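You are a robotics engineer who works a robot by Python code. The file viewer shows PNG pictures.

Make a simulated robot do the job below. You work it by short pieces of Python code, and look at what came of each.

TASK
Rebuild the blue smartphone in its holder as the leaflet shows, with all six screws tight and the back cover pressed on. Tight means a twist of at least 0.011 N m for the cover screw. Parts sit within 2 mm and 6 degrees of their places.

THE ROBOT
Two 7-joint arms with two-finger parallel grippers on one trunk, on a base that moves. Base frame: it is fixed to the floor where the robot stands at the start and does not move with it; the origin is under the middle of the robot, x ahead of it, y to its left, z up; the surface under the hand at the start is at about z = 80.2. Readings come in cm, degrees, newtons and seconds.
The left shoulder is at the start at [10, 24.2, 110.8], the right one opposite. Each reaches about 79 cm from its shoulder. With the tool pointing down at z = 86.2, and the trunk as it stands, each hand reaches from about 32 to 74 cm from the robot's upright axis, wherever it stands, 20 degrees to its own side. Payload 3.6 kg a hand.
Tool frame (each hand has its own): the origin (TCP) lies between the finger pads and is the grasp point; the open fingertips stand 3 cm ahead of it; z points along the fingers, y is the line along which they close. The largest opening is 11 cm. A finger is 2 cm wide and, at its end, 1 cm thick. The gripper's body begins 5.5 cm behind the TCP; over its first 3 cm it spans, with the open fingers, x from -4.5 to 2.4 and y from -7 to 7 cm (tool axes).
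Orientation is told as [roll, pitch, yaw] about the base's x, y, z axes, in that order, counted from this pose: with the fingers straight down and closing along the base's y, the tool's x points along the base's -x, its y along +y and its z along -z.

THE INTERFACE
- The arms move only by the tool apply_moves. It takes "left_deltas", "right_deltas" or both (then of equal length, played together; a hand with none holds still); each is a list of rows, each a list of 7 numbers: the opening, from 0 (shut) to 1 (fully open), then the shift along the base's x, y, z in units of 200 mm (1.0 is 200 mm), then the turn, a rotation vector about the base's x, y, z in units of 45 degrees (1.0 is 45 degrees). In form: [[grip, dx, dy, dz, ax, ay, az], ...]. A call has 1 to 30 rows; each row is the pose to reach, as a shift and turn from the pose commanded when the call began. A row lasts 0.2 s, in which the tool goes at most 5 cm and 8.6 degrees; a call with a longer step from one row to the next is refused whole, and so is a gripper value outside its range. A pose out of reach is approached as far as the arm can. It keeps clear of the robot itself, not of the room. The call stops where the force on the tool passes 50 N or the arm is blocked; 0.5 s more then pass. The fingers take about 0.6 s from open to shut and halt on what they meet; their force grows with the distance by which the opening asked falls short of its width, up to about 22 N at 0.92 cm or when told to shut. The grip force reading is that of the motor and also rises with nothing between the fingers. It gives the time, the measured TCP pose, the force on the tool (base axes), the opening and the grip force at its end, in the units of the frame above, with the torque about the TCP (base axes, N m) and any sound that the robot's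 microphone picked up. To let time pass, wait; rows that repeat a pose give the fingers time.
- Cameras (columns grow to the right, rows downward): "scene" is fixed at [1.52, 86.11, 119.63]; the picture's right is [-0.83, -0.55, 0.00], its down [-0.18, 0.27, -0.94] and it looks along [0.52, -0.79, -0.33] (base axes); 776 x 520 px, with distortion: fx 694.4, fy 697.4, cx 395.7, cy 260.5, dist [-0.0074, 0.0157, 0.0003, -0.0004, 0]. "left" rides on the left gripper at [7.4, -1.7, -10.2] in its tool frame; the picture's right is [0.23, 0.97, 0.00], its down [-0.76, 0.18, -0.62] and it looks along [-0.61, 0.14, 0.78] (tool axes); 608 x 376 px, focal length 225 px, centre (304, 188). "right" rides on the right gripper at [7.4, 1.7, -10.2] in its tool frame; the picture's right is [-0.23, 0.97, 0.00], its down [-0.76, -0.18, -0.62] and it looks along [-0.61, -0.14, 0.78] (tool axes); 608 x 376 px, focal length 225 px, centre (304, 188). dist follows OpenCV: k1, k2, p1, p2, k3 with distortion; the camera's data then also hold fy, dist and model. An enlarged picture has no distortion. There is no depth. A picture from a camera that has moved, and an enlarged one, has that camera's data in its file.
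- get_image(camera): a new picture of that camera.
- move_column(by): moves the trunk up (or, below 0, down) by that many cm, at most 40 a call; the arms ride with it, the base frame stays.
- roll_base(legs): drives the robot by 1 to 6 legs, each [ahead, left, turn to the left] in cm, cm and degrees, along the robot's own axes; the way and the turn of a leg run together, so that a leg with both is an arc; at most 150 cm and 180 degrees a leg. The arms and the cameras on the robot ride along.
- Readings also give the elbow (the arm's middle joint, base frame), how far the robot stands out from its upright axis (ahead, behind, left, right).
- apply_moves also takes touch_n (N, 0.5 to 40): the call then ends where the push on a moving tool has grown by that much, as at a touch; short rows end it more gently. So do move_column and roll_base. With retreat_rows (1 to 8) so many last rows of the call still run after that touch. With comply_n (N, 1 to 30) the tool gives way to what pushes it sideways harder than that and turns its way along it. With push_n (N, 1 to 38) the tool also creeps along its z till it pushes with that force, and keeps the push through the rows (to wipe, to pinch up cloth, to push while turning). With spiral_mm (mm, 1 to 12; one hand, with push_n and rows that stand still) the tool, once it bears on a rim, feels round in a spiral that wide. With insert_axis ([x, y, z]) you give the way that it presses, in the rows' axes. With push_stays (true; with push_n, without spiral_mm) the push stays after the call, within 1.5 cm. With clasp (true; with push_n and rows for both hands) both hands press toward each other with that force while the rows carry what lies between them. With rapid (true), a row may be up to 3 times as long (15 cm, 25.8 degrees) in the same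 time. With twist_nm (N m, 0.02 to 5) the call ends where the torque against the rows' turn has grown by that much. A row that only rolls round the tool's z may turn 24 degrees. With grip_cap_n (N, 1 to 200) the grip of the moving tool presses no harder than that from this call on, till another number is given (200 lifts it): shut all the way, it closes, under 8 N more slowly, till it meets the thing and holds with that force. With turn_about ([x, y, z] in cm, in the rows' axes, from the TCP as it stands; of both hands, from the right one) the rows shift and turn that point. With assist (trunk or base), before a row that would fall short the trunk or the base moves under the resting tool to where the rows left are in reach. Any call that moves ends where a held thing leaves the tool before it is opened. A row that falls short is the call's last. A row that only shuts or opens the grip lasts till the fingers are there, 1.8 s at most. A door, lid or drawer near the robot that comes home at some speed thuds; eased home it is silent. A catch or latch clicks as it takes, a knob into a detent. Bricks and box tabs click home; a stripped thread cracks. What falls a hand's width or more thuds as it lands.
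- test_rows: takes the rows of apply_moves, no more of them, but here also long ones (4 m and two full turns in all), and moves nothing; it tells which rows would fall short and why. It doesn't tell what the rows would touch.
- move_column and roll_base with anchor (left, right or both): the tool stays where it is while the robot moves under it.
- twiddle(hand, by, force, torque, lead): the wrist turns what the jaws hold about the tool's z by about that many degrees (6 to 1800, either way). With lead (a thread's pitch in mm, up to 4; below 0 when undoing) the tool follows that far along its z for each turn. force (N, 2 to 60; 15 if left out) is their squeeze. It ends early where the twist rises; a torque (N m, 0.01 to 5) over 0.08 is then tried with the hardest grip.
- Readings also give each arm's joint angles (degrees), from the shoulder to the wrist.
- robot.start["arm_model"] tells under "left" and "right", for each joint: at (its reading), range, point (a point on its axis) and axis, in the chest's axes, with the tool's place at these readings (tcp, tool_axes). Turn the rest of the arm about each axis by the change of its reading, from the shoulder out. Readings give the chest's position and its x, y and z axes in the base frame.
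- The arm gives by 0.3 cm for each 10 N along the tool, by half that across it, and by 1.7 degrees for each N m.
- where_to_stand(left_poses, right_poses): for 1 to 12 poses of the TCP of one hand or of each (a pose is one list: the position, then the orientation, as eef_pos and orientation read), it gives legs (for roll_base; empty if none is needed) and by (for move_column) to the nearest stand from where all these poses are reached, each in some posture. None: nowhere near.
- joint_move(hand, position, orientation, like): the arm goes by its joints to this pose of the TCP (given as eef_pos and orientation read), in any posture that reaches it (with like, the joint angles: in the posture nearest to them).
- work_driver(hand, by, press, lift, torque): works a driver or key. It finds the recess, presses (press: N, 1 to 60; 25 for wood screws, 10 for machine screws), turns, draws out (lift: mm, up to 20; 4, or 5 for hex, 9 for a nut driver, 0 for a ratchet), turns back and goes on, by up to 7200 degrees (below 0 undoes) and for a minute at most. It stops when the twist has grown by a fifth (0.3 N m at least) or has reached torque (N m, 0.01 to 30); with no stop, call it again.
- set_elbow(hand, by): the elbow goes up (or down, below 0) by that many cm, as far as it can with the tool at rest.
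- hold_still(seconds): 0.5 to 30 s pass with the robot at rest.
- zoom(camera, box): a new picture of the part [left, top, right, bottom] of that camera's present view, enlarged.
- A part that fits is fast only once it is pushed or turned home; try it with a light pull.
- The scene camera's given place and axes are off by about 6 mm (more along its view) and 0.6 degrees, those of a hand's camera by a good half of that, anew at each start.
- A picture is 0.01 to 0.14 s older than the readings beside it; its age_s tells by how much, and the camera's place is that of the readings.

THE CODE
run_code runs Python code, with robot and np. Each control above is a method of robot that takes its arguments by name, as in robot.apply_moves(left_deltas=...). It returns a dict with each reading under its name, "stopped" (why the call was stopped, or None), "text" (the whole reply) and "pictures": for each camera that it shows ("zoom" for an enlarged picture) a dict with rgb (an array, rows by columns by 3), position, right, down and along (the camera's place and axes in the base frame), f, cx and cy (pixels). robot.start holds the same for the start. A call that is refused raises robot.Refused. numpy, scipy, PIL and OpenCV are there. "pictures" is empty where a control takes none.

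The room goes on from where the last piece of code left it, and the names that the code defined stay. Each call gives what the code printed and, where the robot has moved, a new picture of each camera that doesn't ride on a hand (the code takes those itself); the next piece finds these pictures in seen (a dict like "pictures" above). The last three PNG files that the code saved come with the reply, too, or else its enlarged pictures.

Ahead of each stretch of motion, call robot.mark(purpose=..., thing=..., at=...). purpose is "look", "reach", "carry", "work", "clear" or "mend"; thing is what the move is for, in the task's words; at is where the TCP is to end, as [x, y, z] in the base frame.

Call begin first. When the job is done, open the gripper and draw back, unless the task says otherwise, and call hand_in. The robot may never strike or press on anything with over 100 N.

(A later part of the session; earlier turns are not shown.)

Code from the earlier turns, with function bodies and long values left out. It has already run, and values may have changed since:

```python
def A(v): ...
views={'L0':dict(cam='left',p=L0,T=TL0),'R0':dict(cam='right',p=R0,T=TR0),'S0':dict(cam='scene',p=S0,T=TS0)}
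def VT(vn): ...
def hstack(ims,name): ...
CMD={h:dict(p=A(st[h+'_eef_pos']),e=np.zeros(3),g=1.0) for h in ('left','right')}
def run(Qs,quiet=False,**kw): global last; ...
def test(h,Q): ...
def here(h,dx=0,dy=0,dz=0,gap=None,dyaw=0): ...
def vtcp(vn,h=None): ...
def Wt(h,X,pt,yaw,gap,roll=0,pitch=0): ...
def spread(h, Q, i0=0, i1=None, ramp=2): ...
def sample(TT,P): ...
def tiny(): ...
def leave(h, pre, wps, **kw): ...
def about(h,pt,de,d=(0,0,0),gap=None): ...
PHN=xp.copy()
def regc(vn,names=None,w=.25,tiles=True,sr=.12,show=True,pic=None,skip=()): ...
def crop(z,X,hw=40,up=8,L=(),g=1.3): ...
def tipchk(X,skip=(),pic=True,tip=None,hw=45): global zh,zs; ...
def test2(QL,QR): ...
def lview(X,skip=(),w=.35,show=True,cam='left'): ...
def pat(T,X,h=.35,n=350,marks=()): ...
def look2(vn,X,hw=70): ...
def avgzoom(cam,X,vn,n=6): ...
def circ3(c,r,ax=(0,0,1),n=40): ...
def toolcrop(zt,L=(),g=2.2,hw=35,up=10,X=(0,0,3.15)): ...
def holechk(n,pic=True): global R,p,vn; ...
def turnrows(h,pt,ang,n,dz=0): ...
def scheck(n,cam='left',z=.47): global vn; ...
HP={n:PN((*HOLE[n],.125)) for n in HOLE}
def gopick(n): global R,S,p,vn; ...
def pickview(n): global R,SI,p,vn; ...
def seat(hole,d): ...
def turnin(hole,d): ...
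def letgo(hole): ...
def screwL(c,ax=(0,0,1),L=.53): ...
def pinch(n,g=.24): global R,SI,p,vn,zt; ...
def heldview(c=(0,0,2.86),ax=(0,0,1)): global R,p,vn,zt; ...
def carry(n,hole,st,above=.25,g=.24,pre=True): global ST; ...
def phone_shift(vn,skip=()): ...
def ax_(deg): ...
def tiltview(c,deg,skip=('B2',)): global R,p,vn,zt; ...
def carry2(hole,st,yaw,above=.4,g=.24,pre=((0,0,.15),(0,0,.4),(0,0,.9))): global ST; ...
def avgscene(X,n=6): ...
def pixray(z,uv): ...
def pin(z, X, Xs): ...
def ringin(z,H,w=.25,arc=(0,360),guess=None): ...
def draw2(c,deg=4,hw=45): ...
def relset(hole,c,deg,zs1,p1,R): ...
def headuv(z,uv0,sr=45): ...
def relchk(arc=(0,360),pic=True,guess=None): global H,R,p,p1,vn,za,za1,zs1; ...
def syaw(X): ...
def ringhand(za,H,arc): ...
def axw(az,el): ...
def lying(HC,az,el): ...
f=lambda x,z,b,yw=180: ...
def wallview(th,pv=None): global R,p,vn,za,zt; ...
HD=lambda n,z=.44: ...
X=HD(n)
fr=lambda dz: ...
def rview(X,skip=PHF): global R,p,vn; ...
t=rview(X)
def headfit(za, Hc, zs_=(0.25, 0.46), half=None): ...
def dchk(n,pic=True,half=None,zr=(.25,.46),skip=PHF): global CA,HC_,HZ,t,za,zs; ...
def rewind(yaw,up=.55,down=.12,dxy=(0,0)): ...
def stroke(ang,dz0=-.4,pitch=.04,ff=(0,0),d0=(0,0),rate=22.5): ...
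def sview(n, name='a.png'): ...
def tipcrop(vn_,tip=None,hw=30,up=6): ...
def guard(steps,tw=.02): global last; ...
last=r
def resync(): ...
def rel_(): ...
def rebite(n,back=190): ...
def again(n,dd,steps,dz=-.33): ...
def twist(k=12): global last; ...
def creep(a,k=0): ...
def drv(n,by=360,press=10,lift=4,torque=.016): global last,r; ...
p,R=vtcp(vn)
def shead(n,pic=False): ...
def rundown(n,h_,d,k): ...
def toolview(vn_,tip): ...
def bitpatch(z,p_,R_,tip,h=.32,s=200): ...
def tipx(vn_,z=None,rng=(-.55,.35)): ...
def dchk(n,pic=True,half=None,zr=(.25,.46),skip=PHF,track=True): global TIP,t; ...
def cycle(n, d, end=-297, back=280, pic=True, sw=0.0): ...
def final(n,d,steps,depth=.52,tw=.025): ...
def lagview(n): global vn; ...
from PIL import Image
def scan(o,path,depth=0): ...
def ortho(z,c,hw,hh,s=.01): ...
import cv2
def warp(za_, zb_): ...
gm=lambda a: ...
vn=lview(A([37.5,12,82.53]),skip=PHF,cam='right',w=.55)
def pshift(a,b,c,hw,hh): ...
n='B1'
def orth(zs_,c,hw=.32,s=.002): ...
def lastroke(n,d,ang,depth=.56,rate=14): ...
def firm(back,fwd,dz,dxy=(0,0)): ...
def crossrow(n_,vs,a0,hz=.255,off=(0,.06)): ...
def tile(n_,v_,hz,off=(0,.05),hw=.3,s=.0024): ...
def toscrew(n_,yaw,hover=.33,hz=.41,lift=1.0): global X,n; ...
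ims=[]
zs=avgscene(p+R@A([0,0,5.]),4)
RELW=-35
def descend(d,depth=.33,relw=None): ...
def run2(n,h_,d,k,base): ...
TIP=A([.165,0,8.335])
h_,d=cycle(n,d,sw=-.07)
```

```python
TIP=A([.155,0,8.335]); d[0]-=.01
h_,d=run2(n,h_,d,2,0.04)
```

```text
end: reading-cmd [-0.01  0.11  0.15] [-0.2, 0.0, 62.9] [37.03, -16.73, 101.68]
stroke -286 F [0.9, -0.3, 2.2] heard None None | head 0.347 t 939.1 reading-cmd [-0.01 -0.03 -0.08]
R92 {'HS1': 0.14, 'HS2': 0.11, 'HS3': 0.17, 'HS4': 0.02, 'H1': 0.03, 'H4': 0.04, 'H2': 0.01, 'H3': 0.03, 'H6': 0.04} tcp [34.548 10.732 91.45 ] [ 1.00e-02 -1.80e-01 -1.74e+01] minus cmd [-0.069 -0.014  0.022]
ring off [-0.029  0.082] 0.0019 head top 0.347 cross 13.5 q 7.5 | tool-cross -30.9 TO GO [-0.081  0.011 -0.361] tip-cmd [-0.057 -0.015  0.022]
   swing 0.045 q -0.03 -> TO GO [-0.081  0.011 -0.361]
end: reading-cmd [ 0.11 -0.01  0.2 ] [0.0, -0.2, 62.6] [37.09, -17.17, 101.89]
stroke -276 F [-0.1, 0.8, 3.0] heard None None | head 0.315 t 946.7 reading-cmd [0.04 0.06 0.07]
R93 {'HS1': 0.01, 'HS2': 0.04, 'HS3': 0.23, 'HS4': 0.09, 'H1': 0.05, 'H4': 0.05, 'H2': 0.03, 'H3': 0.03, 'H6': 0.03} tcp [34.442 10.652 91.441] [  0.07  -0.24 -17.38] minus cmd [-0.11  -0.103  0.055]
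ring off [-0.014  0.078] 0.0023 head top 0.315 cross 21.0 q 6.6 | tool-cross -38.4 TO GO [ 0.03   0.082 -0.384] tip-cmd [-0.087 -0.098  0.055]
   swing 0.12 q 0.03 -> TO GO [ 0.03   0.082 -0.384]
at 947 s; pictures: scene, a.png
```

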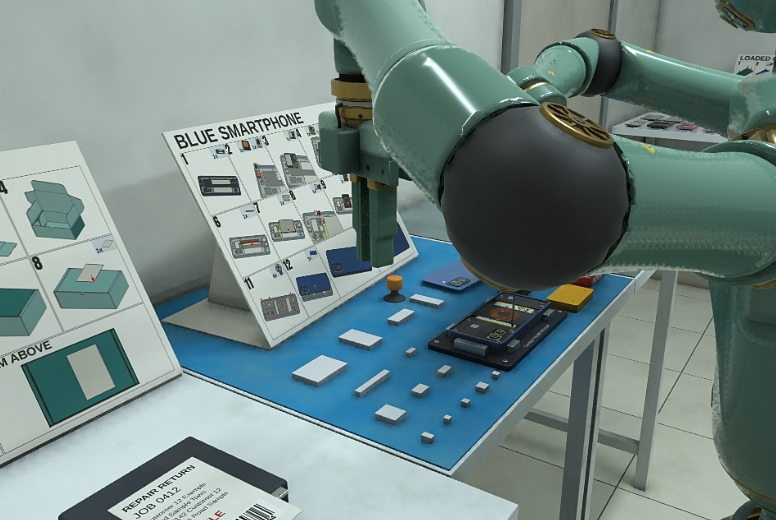

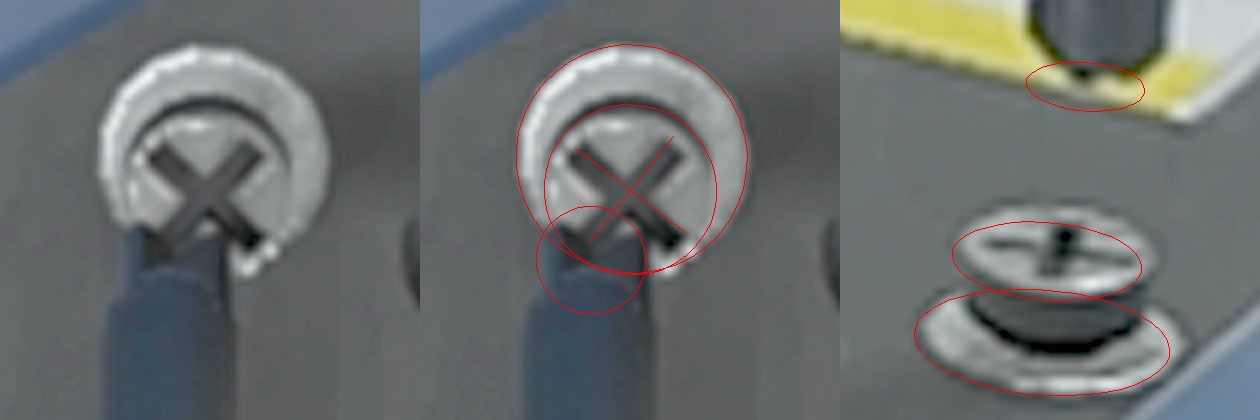

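```python
h_,d=run2(n,h_,d,2,0.04)
```

```text
end: reading-cmd [-0.   -0.04  0.08] [-0.3, -0.2, 62.7] [36.89, -16.84, 101.73]
stroke -283 F [0.6, 0.2, 4.6] heard None None | head 0.282 t 954.1 reading-cmd [-0.09 -0.01 -0.1 ]
R94 {'HS1': 0.04, 'HS2': 0.03, 'HS3': 0.22, 'HS4': 0.03, 'H1': 0.02, 'H4': 0.03, 'H2': 0.03, 'H3': 0.09, 'H6': 0.08} tcp [34.442 10.785 91.296] [ -0.26  -0.09 -17.29] minus cmd [-0.133 -0.035 -0.023]
ring off [-0.013  0.077] 0.0017 head top 0.282 cross 10.5 q 6.0 | tool-cross -27.8 TO GO [ 0.065 -0.013 -0.273] tip-cmd [-0.146 -0.07  -0.023]
   swing 0.11 q -0.06 -> TO GO [ 0.065 -0.013 -0.273]
end: reading-cmd [ 0.06 -0.04 -0.02] [-0.3, 0.0, 62.5] [37.02, -16.73, 101.78]
stroke -273 F [1.4, -0.5, 2.5] heard None None | head 0.266 t 961.4 reading-cmd [-0.04 -0.14 -0.17]
R95 {'HS1': 0.0, 'HS2': 0.1, 'HS3': 0.15, 'HS4': 0.03, 'H1': 0.03, 'H4': 0.06, 'H2': 0.02, 'H3': 0.03, 'H6': 0.04} tcp [34.541 10.748 91.315] [  0.19  -0.23 -17.45] minus cmd [-0.086 -0.062 -0.052]
ring off [-0.018  0.073] 0.0022 head top 0.266 cross 19.5 q 7.3 | tool-cross -36.9 TO GO [-0.077 -0.036 -0.307] tip-cmd [-0.06  -0.04  -0.052]
   swing 0.16 q 0.05 -> TO GO [-0.077 -0.036 -0.307]
at 961 s; pictures: scene, a.png
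```

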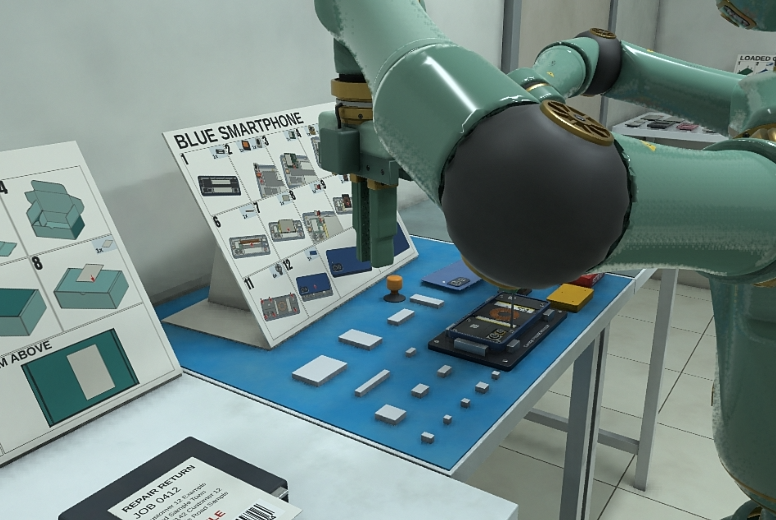

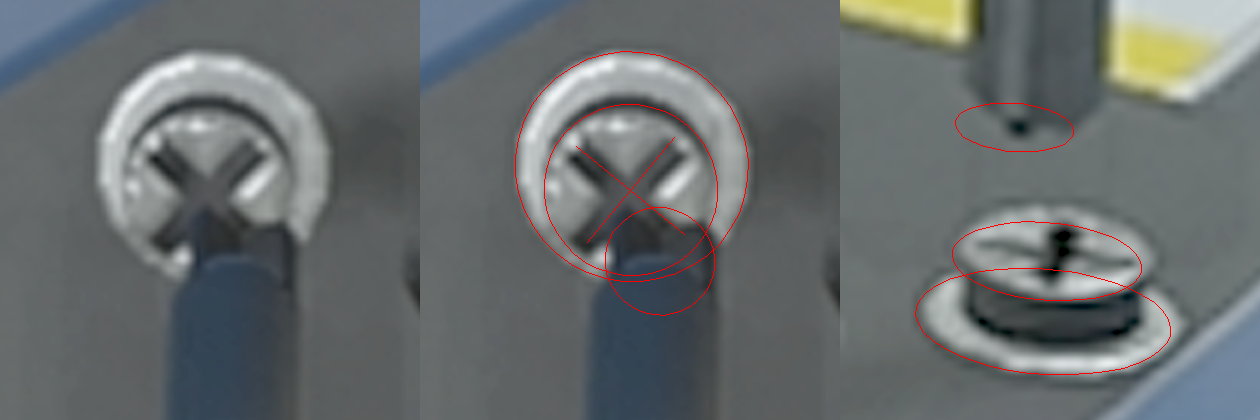

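```python
TIP=A([.18,0,8.335]); d=A([-.052,-.044,-.307])
lastroke(n,d,-200,depth=.64); print(last['right_finger_gap'],vn)
crossrow('B5',['R95',vn],0,off=(-.02,.07))
```

```text
turned -200 F [-0.62, -0.31, 8.76] [0.3, -1.6, 8.7] heard None None [-0.1, 0.0, 144.8] [-0.1  -0.1   0.36]
tool az mod 90 54.8
1.18 R96
at 966 s; pictures: scene, a.png
```

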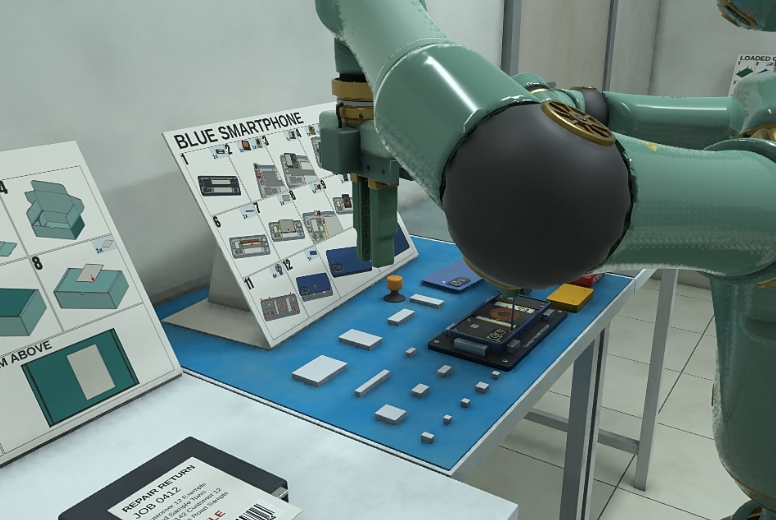

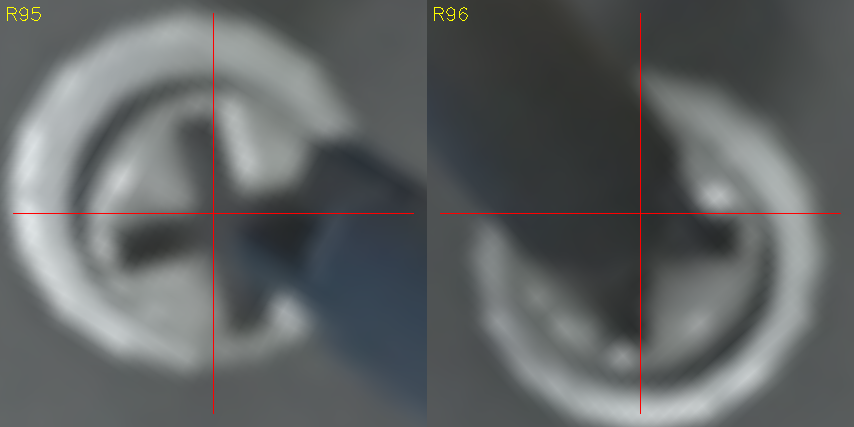

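```python
firm(0,70,.08); print(last['right_finger_gap'],vn); Image.open('a.png').save('b.png')
crossrow('B5',['R96',vn],0,off=(-.02,.07))
```

```text
F [1.5, -0.2, 8.69] heard None None [-0.3, -0.5, 74.9] [-0.09 -0.09  0.36]
R97 nothing found
tool az mod 90 74.9
1.18 R97
at 969 s; pictures: scene, b.png, a.png
```

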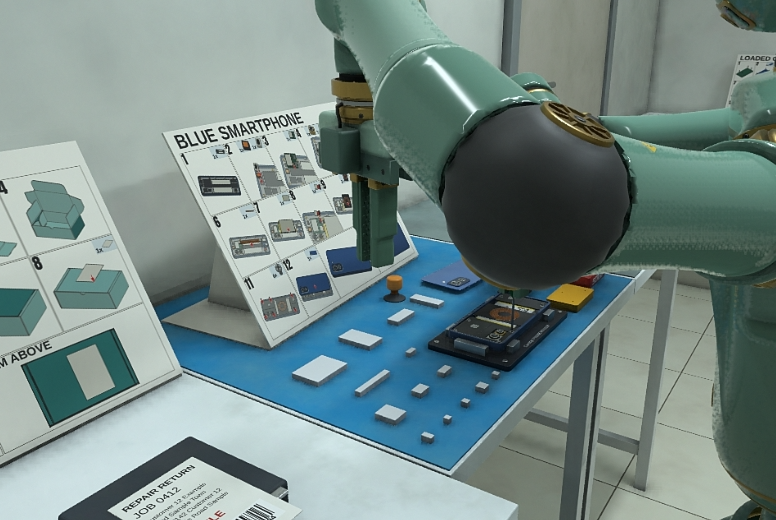

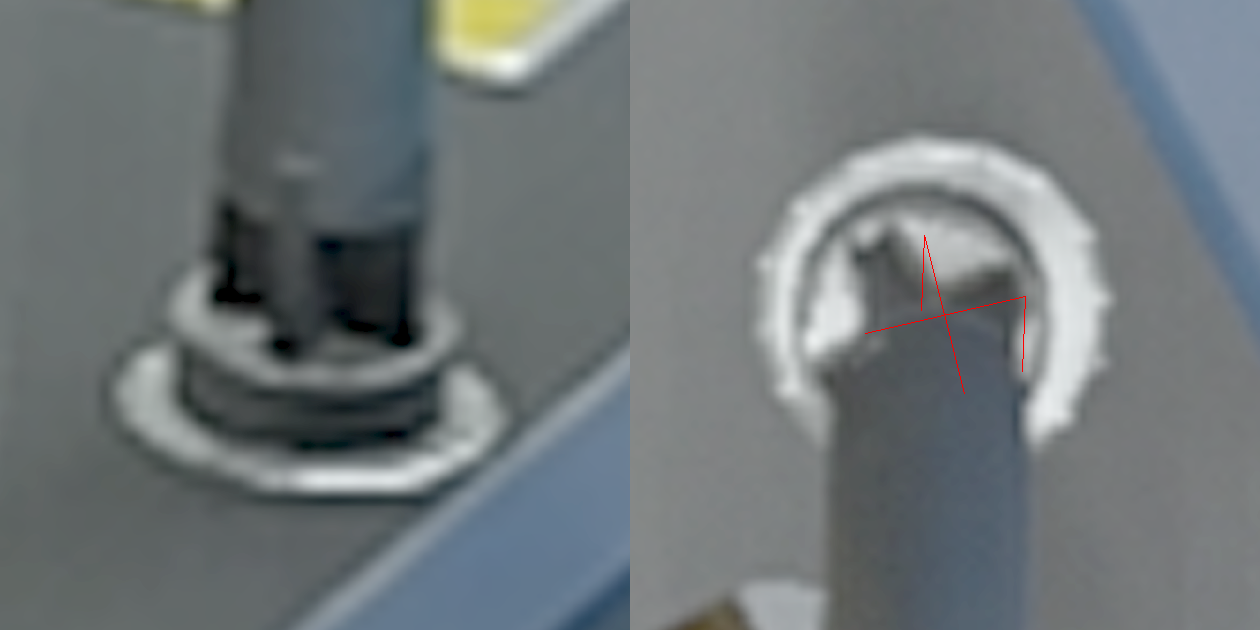

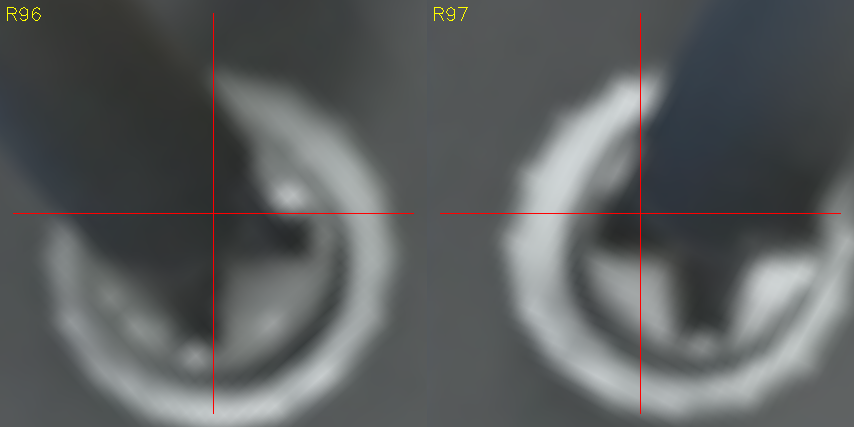

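```python
for v_ in ['R33','R35','R37','R39','R40','R41','R42','R48','R50','R51','R52','R53','R54','R55','R56','R57','R58','R60','R61','R62','R63','R75','R77','R88','R89','R96','R97']:
    st=views[v_]['st']; print(v_,st['time_s'],st['right_orientation'][2],st['right_force'],st['right_ft_torque'],st['right_finger_gap'],st['stopped'])
for v_ in ['R28','R60','R61','R62']: print(v_,[l for l in views[v_]['st']['text'].split('\n') if not l.startswith(('left','right','chest','robot','stands','trunk'))])
tiny()
```

```text
R33 515.7 63.1 [0.3, -1.3, 4.3] [-0.16, 0.03, -0.01] 1.3 None
R35 523.0 41.3 [-0.2, -1.0, 3.2] [-0.06, -0.01, 0.02] 1.3 None
R37 530.7 69.8 [1.1, -0.7, 2.8] [-0.1, -0.03, -0.01] 1.3 None
R39 542.3 -137.5 [-1.0, -0.8, 2.4] [-0.04, 0.06, 0.01] 1.3 stopped in row 23 (right hand): the torque grew by the amount asked; the commanded pose is now the measured one
R40 543.3 -137.5 [-0.4, 1.1, 1.0] [0.02, 0.01, 0.02] 1.3 None
R41 545.2 -80.5 [-0.6, -0.3, 11.0] [-0.14, 0.02, -0.01] 1.3 None
R42 552.1 -136.9 [-0.9, -0.9, 1.8] [-0.01, 0.05, -0.05] 1.3 stopped in row 21 (right hand): the torque grew by the amount asked; the commanded pose is now the measured one
R48 593.0 53.3 [1.1, -0.4, 6.1] [-0.03, -0.04, 0.02] 1.3 None
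R50 597.7 -116.2 [-0.7, -0.6, 0.6] [-0.01, 0.0, 0.01] 1.3 stopped in row 3 (right hand): the torque grew by the amount asked; the commanded pose is now the measured one
R51 599.5 -117.6 [0.0, -0.8, 2.3] [-0.05, 0.03, 0.04] 1.3 stopped in row 2 (right hand): the torque grew by the amount asked; the commanded pose is now the measured one
R52 613.4 -127.1 [-0.2, 0.3, 8.5] [-0.02, 0.03, -0.02] 1.3 None
R53 614.6 -152.6 [-0.9, -0.3, 6.9] [0.02, 0.05, -0.03] 1.3 None
R54 615.7 -177.0 [1.0, 1.8, 6.5] [0.06, 0.0, 0.0] 1.3 None
R55 616.8 164.7 [-0.2, 0.7, 6.6] [0.06, -0.02, 0.03] 1.3 None
R56 638.2 144.8 [-0.4, -0.3, 5.2] [-0.04, 0.04, 0.01] 1.3 None
R57 651.8 114.5 [-0.6, 0.3, 6.5] [-0.03, 0.06, -0.02] 1.3 None
R58 672.8 59.7 [-0.2, -0.5, 12.6] [0.03, -0.02, 0.0] 1.3 None
R60 740.9 177.6 [0.3, -0.2, 1.3] [-0.03, 0.0, -0.04] 1.3 the twist has grown
R61 746.9 136.6 [-0.4, -0.9, 2.9] [0.02, 0.01, 0.02] 1.3 stopped in row 16 (right hand): the torque grew by the amount asked; the commanded pose is now the measured one
R62 784.1 142.6 [-0.3, -0.4, 6.4] [-0.02, 0.05, 0.01] 1.3 None
R63 787.0 130.2 [-0.2, -0.1, 1.6] [0.0, -0.04, 0.0] 1.3 stopped in row 6 (right hand): the torque grew by the amount asked; the commanded pose is now the measured one
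R75 848.8 130.0 [1.0, 0.0, 4.1] [0.02, 0.0, 0.02] 1.27 None
R77 860.2 -167.7 [0.4, -0.5, 8.5] [-0.02, -0.03, 0.0] 1.27 None
R88 915.0 111.3 [0.2, -0.1, 7.0] [-0.05, -0.02, -0.01] 1.18 None
R89 918.3 50.9 [1.1, -2.2, 11.0] [-0.2, -0.08, 0.01] 1.18 None
R96 965.6 144.8 [0.3, -1.6, 8.7] [0.0, 0.05, -0.02] 1.18 None
R97 968.7 74.9 [2.5, 0.3, 7.8] [-0.01, -0.15, -0.02] 1.18 None
R28 ['time_s: 508.8', 'turned: 7.0', 'stopped: the twist has grown']
R60 ['time_s: 740.9', 'turned: 4.0', 'stopped: the twist has grown']
R61 ['time_s: 746.9', 'stopped in row 16 (right hand): the torque grew by the amount asked; the commanded pose is now the measured one']
R62 ['time_s: 784.1']
at 969 s; pictures: n.png
```

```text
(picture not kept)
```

```python
def tile2(n_,v_,hz=.255,hw=.27,s=.0018):
    p_,R_=vtcp(v_); c=A([HP[n_][0],HP[n_][1]+.04,PHN[2]+hz])
    # centre on the ring as that picture shows it
    xs=np.arange(-.3,.301,.01); G=A([[x,y,0] for x in xs for y in xs])+HP[n_]; az=np.degrees(np.arctan2(R_[1,0],R_[0,0])); th=np.radians(np.arange(az-100,az+101,10)); U=np.c_[np.cos(th),np.sin(th),0*th]
    sc=np.nanmean(np.sqrt(sample(VT(v_),G[:,None]+U*.245)[0].min(-1)+5)-np.sqrt(sample(VT(v_),G[:,None]+U*.30)[0].min(-1)+5),1); c=G[np.nanargmax(sc)]+[0,0,hz-.125]
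    o=orth(VT(v_),c,hw=hw,s=s).copy(); m=o.shape[0]//2
    cv2.line(o,(m,0),(m,2*m),(255,0,0),1); cv2.line(o,(0,m),(2*m,m),(255,0,0),1); cv2.putText(o,'%s %s az%d'%(n_,v_,az%90),(5,20),0,.6,(255,255,0),1); return o[:300,:300]
rows=[[('B2',v_) for v_ in ('R52','R53','R54','R55','R56','R57')],[('B2',v_) for v_ in ('R58','R60','R61','R63')]+[('B3','R39'),('B3','R42')],[('B1',v_) for v_ in ('R72','R75','R76','R77','R80','R81')]]
Image.fromarray(np.vstack([np.hstack([tile2(*a) for a in r_]) for r_ in rows])).save('a.png')
```

```text
at 969 s; pictures: a.png
```

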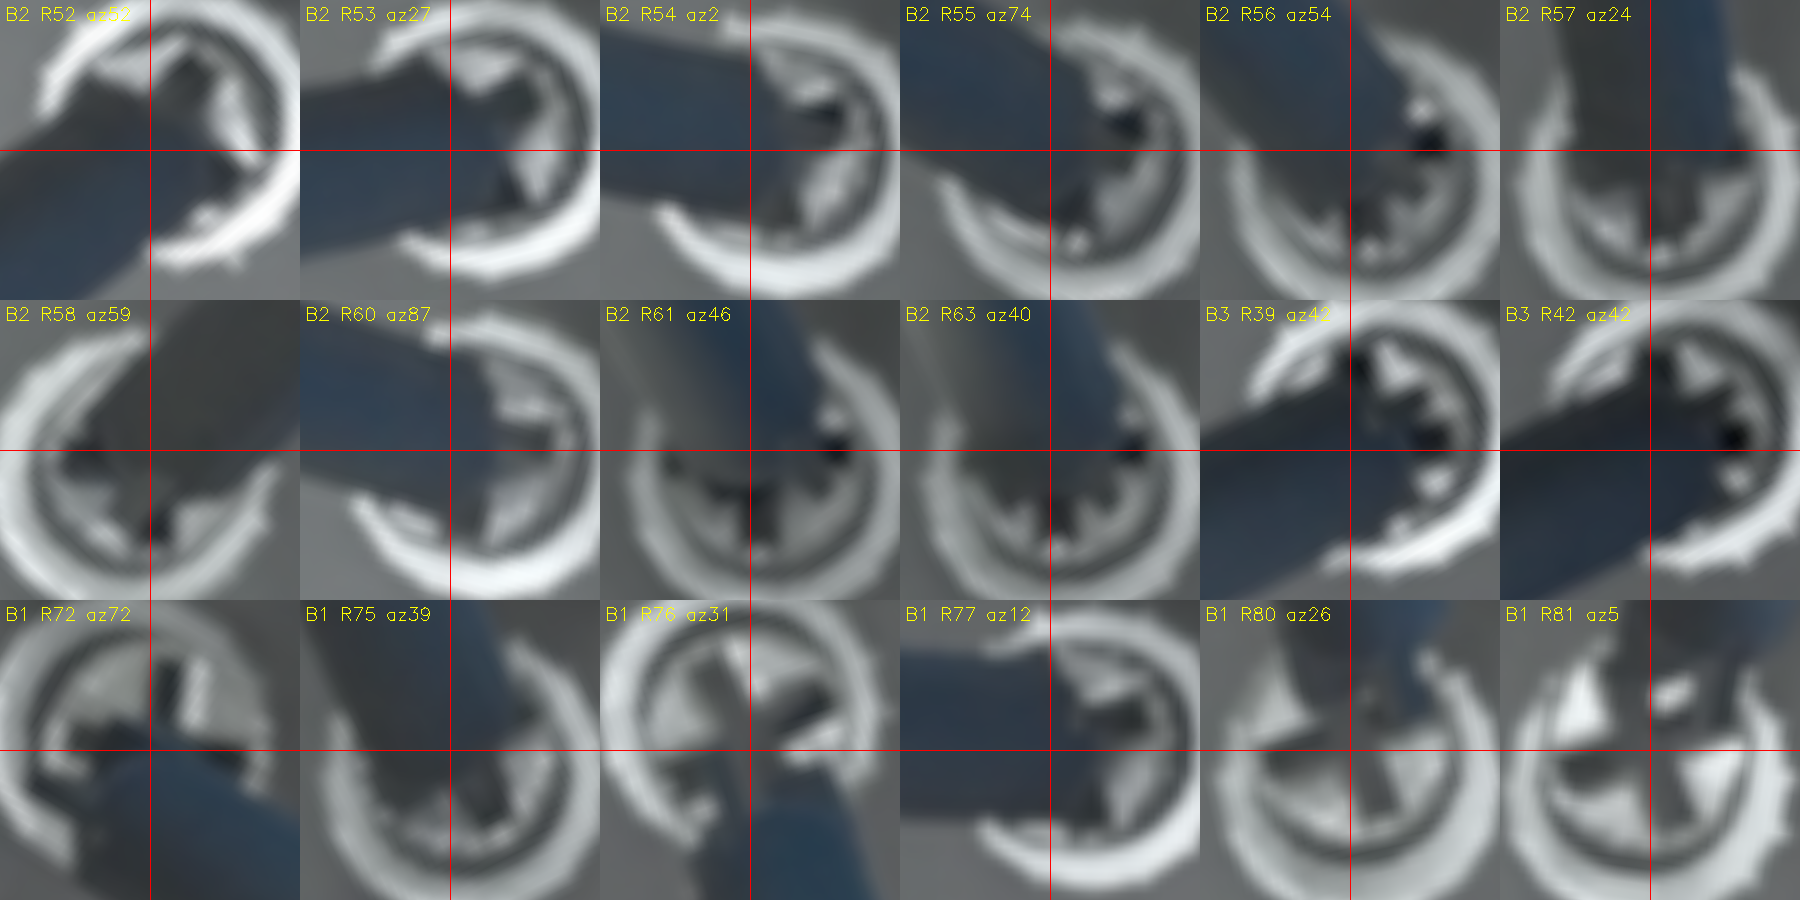

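```python
def relift(yaw,up=1.0,down=0.):
    ang=yaw-CMD['right']['e'][2]; k=int(np.ceil(abs(ang)/23.5))+1
    Q=turnrows('right',TIP,ang,k); Q[:,2]+=up-down*np.linspace(0,1,k)
    Q=np.concatenate([[here('right',0,0,up*f) for f in (.35,.7,1)],Q[1:] if abs(Q[0,5]-CMD['right']['e'][2])<1 else Q,Q[-1:]]); t_=test('right',Q); assert 'every row' in t_,t_
    robot.mark(purpose='work',thing='screw',at=Q[-1,:3].tolist()); r=run({'right':Q},rapid=True,quiet=True); print('heard',r.get('heard'),'gap',r['right_finger_gap'])
relift(-125,up=1.0)
TIP=A([.18,0,8.26])
h_,ca,c=shead(n); print('head',h_); d=dchk(n,half=100,zr=(.255,.26))
Image.fromarray(np.asarray(tipcrop(vn,hw=32,up=9))).save('b.png')
```

```text
heard None gap 1.18
head 0.2644235653785925
R98 {'HS2': 0.0, 'HS3': 0.12, 'HS4': 0.23, 'H1': 0.13, 'H4': 0.14} tcp [34.272 10.622 91.314] [-1.0000e-01 -4.2000e-01 -1.2528e+02] minus cmd [-0.06  -0.066 -0.004]
ring off [-0.032  0.038] 0.0034 head top 0.255 cross 84.0 q 8.8 | tool-cross -29.3 TO GO [ 0.011  0.011 -0.391] tip-cmd [-0.098 -0.095 -0.004]
   swing 0.19 q 0.02 -> TO GO [ 0.011  0.011 -0.391]
at 972 s; pictures: scene, a.png, b.png
```

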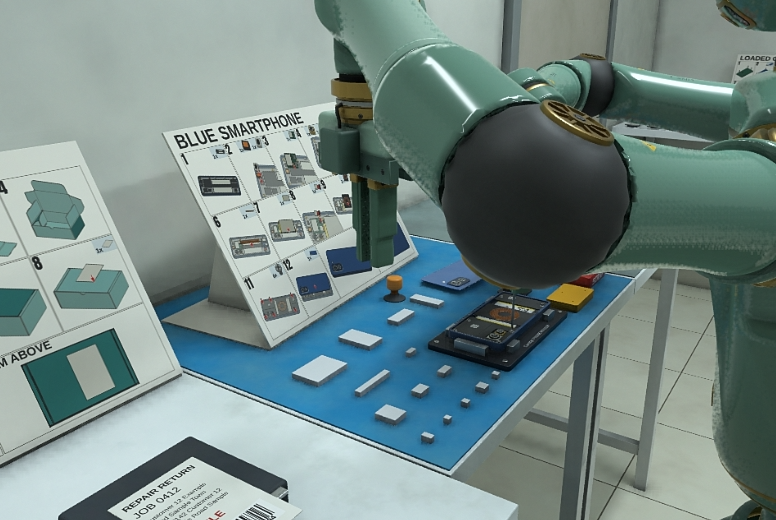

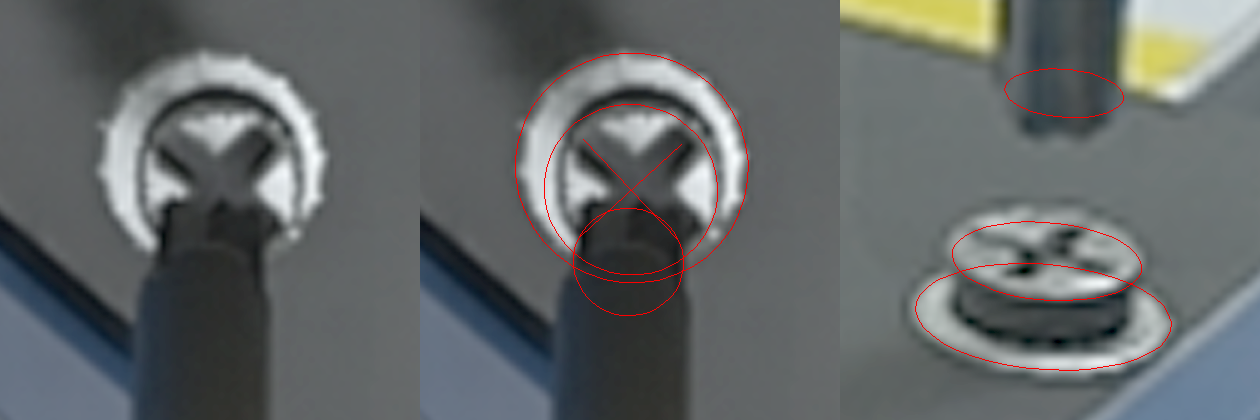

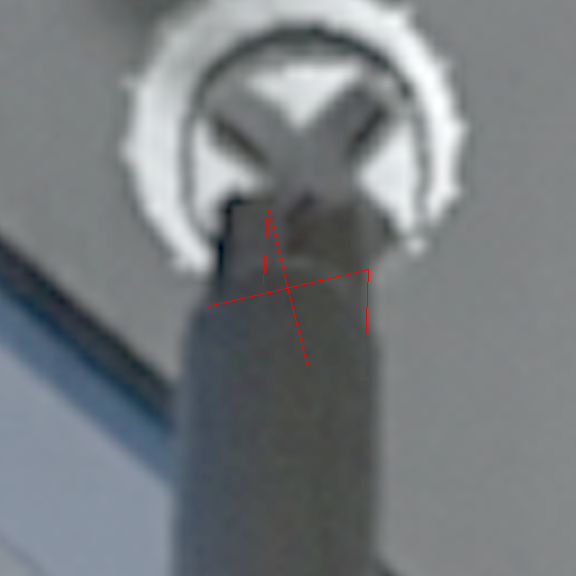

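```python
TIP=A([.18,0,8.335]); CA=88.; d=A([.0,.01,-.316])
lastroke(n,d,-95,depth=.78,rate=10); print(last['right_finger_gap'],vn)
Image.open('a.png').save('b.png'); crossrow('B5',['R98',vn],0,off=(-.02,.07))
```

```text
turned -95 F [0.71, 0.13, 14.04] [-0.4, 0.4, 13.7] heard None None [-0.4, -0.1, 137.9] [-0.01 -0.02  0.58]
tool az mod 90 47.9
1.18 R99
at 975 s; pictures: scene, b.png, a.png
```

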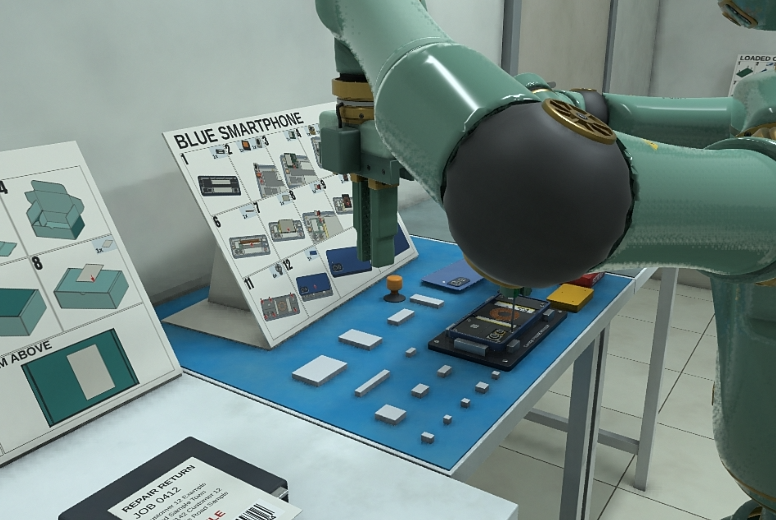

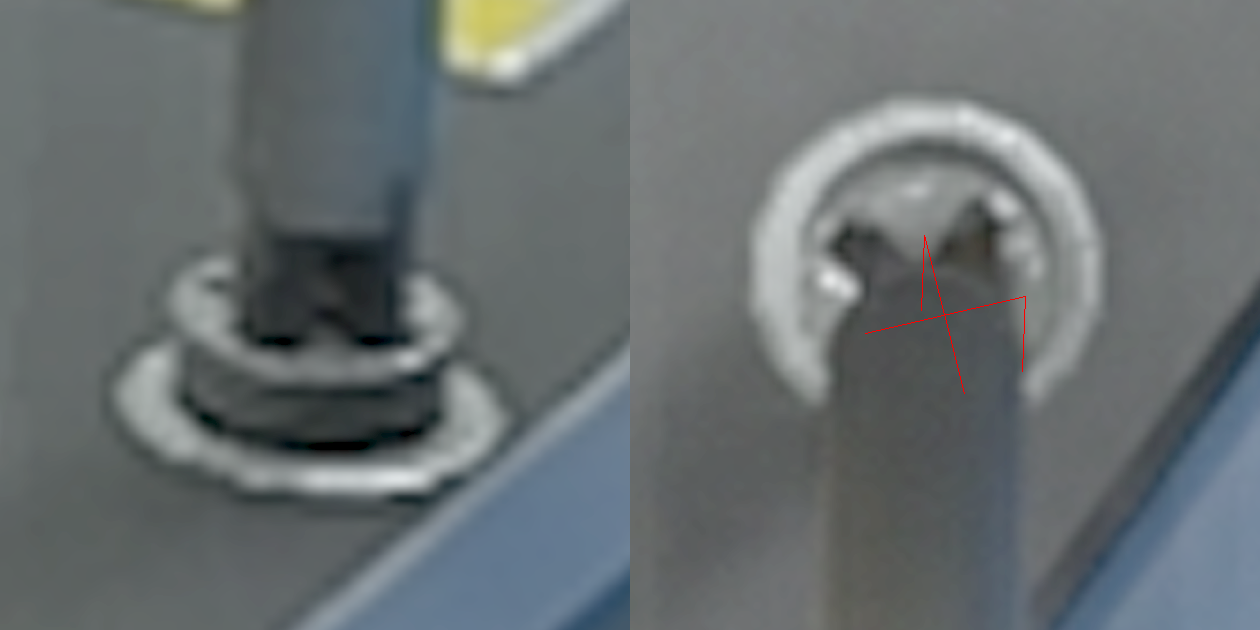

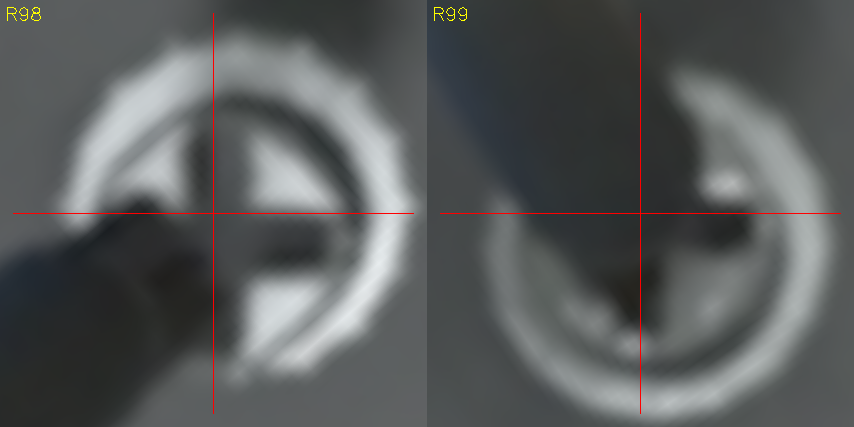

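```python
toscrew('B1',-14,hz=.255,lift=1.15)
h_,ca,c=shead(n); print('head',h_,'B5',shead('B5')[:2])
d=dchk(n,half=100,zr=(.255,.26))
```

```text
19 14.851575755284088
[[ 3.4300e+01  1.0940e+01  9.0560e+01  0.0000e+00 -1.0000e-01 -2.2172e+02
   0.0000e+00]
 [ 3.4300e+01  1.0940e+01  9.0960e+01  0.0000e+00 -1.0000e-01 -2.2172e+02
   0.0000e+00]
 [ 3.4300e+01  1.0940e+01  9.1360e+01  0.0000e+00 -1.0000e-01 -2.1430e+02
   0.0000e+00]
 [ 3.4840e+01  1.1240e+01  9.2010e+01  0.0000e+00 -1.0000e-01 -1.9944e+02
   0.0000e+00]
 [ 3.5370e+01  1.1530e+01  9.2220e+01  0.0000e+00 -1.0000e-01 -1.8459e+02
   0.0000e+00]
 [ 3.5860e+01  1.1790e+01  9.2270e+01  0.0000e+00 -1.0000e-01 -1.6974e+02
   0.0000e+00]]
t 978.9 stop=None | right p[40.88, 14.4, 91.32] o[0.0, -0.2, -13.9] F[0.2, 0.7, -0.5] gap 1.18 gf 21.8 right joints allow a turn about the tool's z of: [310.0, -60.0]
heard None
head 0.2568009443270702 B5 [0.2640746088002355, np.float64(7.5)]
R100 {'HS1': 0.03, 'HS3': 0.09, 'HS4': 0.06, 'H1': 0.06, 'H4': 0.05, 'H2': 0.03, 'H3': 0.02, 'H6': 0.06} tcp [40.797 14.358 91.45 ] [  0.13  -0.31 -14.18] minus cmd [-0.073 -0.079  0.054]
ring off [-0.019  0.045] 0.0019 head top 0.255 cross 18.0 q 7.7 | tool-cross -32.2 TO GO [-0.103  0.065 -0.453] tip-cmd [-0.039 -0.066  0.054]
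   swing -0.32 q -0.0 -> TO GO [-0.103  0.065 -0.453]
at 979 s; pictures: scene, a.png
```

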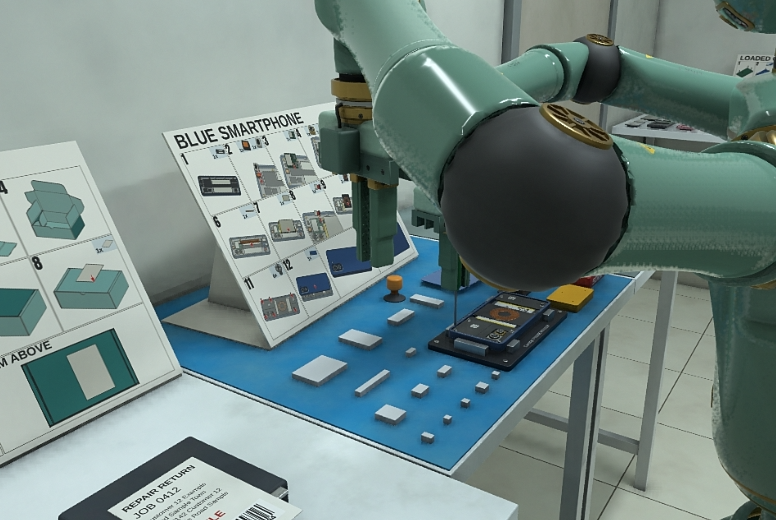

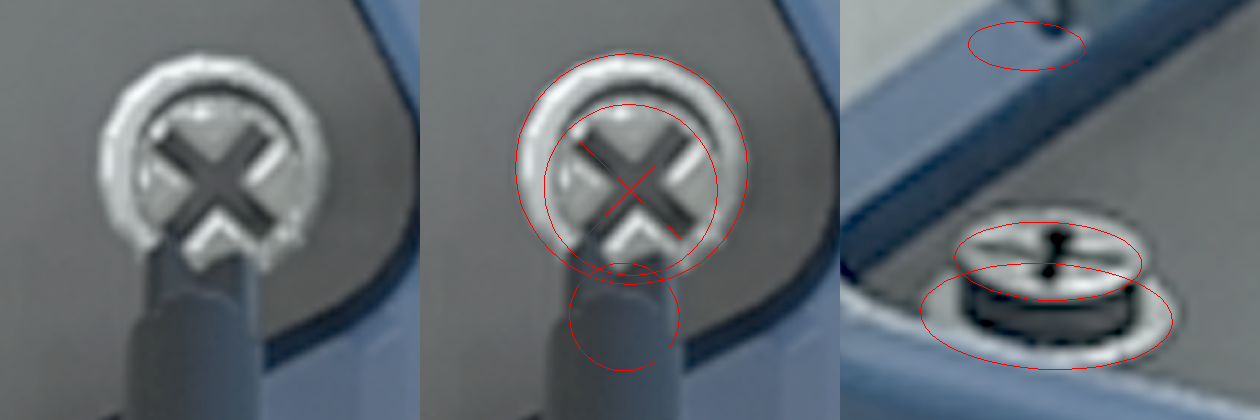

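```python
TIP=A([.26,0,8.335]); CA=19.; d=A([-.036,.066,-.453])
lastroke(n,d,-50,depth=.62,rate=8); print(last['right_finger_gap'],vn)
Image.open('a.png').save('b.png'); crossrow('B1',['R100',vn],0,off=(-.02,.05))
```

```text
turned -50 F [1.49, 0.92, 11.59] [1.0, -0.4, 11.9] heard None None [0.2, 0.0, -65.4] [ 0.05 -0.14  0.36]
tool az mod 90 24.6
1.18 R101
at 982 s; pictures: scene, b.png, a.png
```

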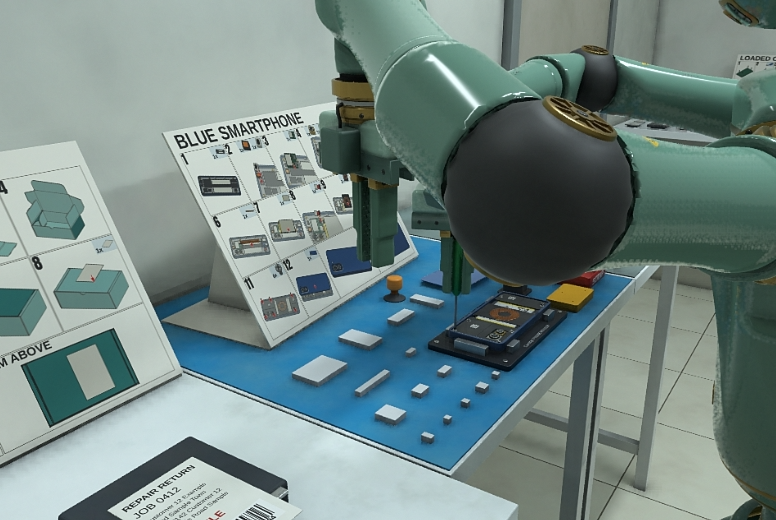

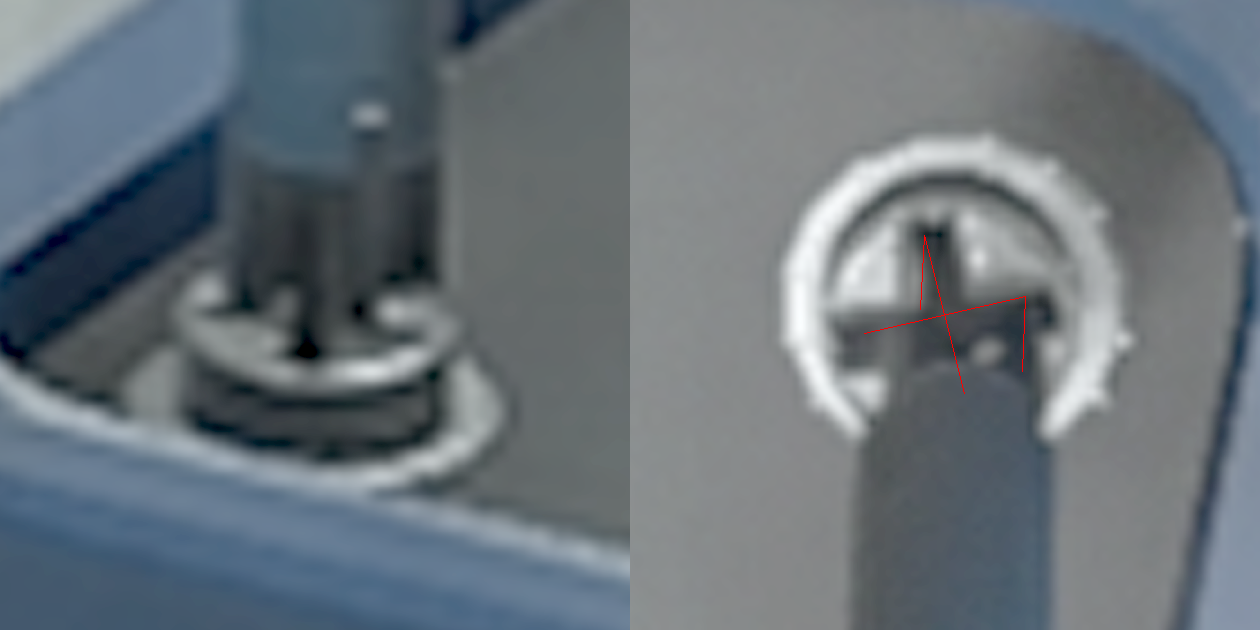

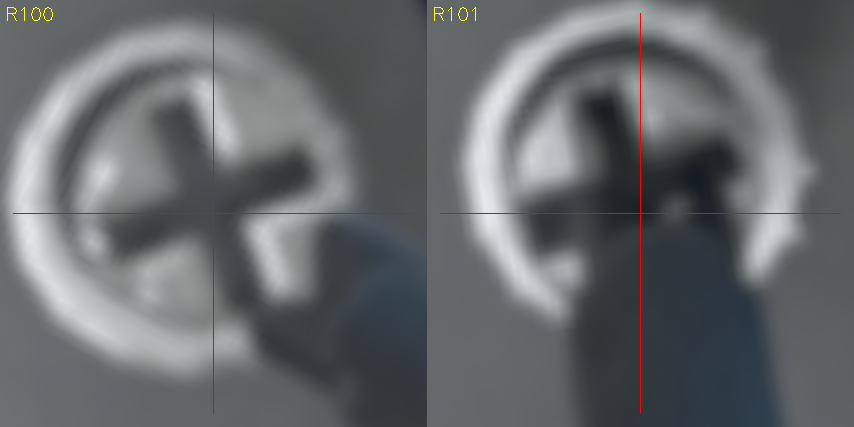

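```python
dx,dy=-.054,.069
Q=A([about('right',TIP,(0,0,a),(dx*f,dy*f,z)) for a,f,z in ((-4,0,.25),(-14,.4,.55),(-28,1,.62),(-41,1,.55),(-41,1,.3),(-41,1,.1),(-41,1,.05),(-41,1,.05),(-41,1,.05))])
robot.mark(purpose='work',thing='screw',at=Q[-1,:3].tolist())
r=run({'right':Q},rapid=True,quiet=True); print(r.get('right_mean force'),r.get('heard'),r['right_orientation'],np.round(A(r['right_eef_pos'])-CMD['right']['p'],2)); lagview(n)
```

```text
[-0.19, -0.42, 9.87] None [0.2, -0.1, -107.2] [ 0.   -0.08  0.3 ]
tool az mod 90 72.8
at 983 s; pictures: scene, a.png
```

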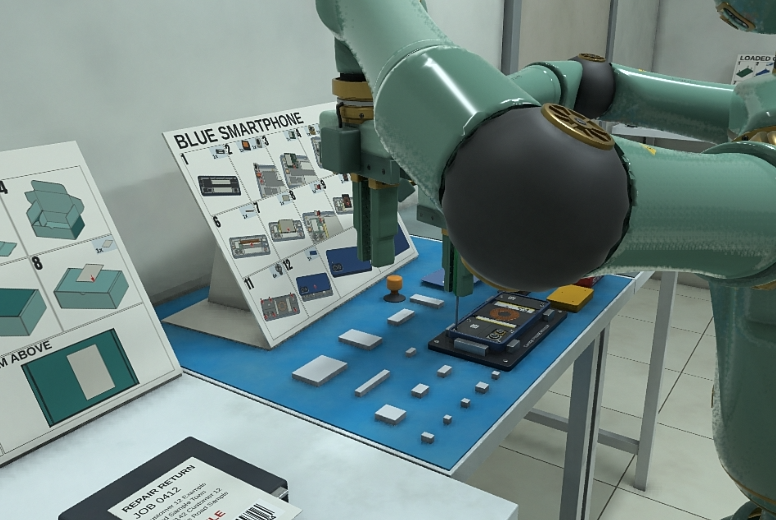

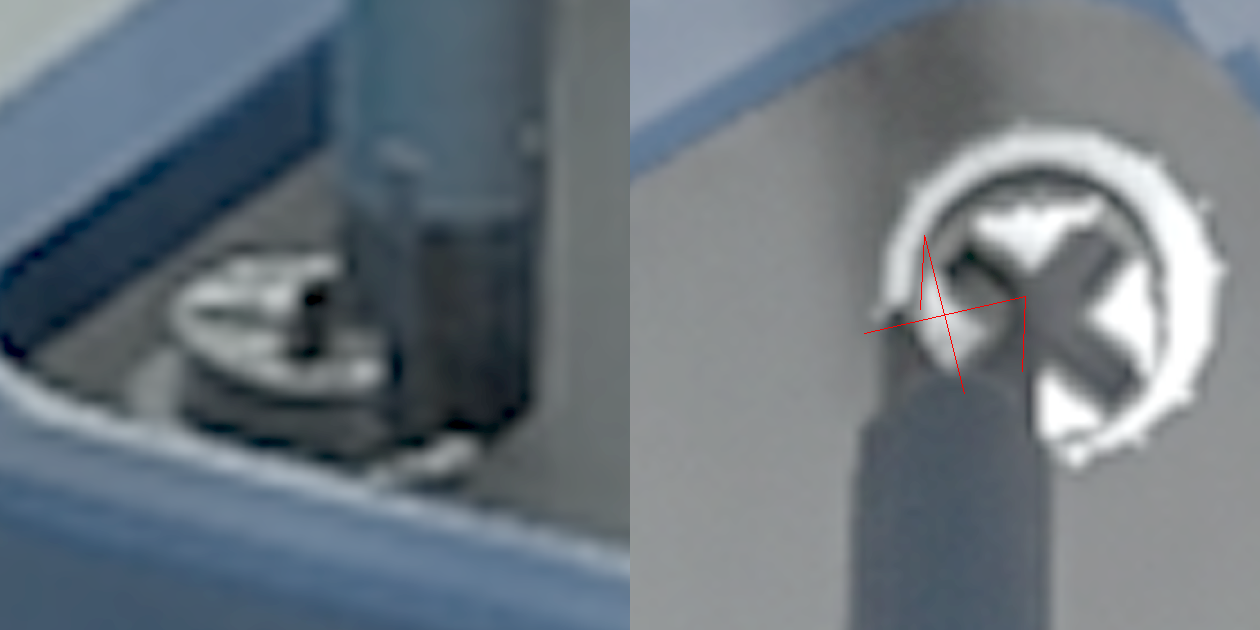

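```python
Q=A([here('right',0,0,z) for z in (.3,.6,.9,.9)]); robot.mark(purpose='mend',thing='screw',at=Q[-1,:3].tolist())
r=run({'right':Q},quiet=True); print(r.get('heard'),r['right_force'],r['right_finger_gap'])
TIP=A([.1,0,8.335]); d=dchk(n,half=100,zr=(.255,.26),track=False)
zs=avgscene(t,6); L=[circ3(t,.125),circ3(t+[0,0,.35],.15),[t,p+R@(TIP-[0,0,1.2])],circ3(A([HC_[0],HC_[1],PHN[2]+.255]),.2)]
hstack([crop(zs,t+[0,0,.1],hw=45,up=9,g=1.8),crop(zs,t+[0,0,.1],hw=45,up=9,g=1.8,L=L)],'b.png')
```

```text
None [-0.3, -0.7, -0.6] 1.18
R103 {'HS1': 0.02, 'HS2': 0.05, 'HS3': 0.07} tcp [40.334 14.288 91.173] [ 8.0000e-02 -2.6000e-01 -1.0689e+02] minus cmd [-0.145 -0.094 -0.095]
ring off [0.002 0.029] 0.0034 head top 0.255 cross 27.0 q 7.7 | tool-cross -43.9 TO GO [ 0.224  0.115 -0.176] tip-cmd [-0.14  -0.119 -0.095]
at 984 s; pictures: scene, a.png, b.png
```

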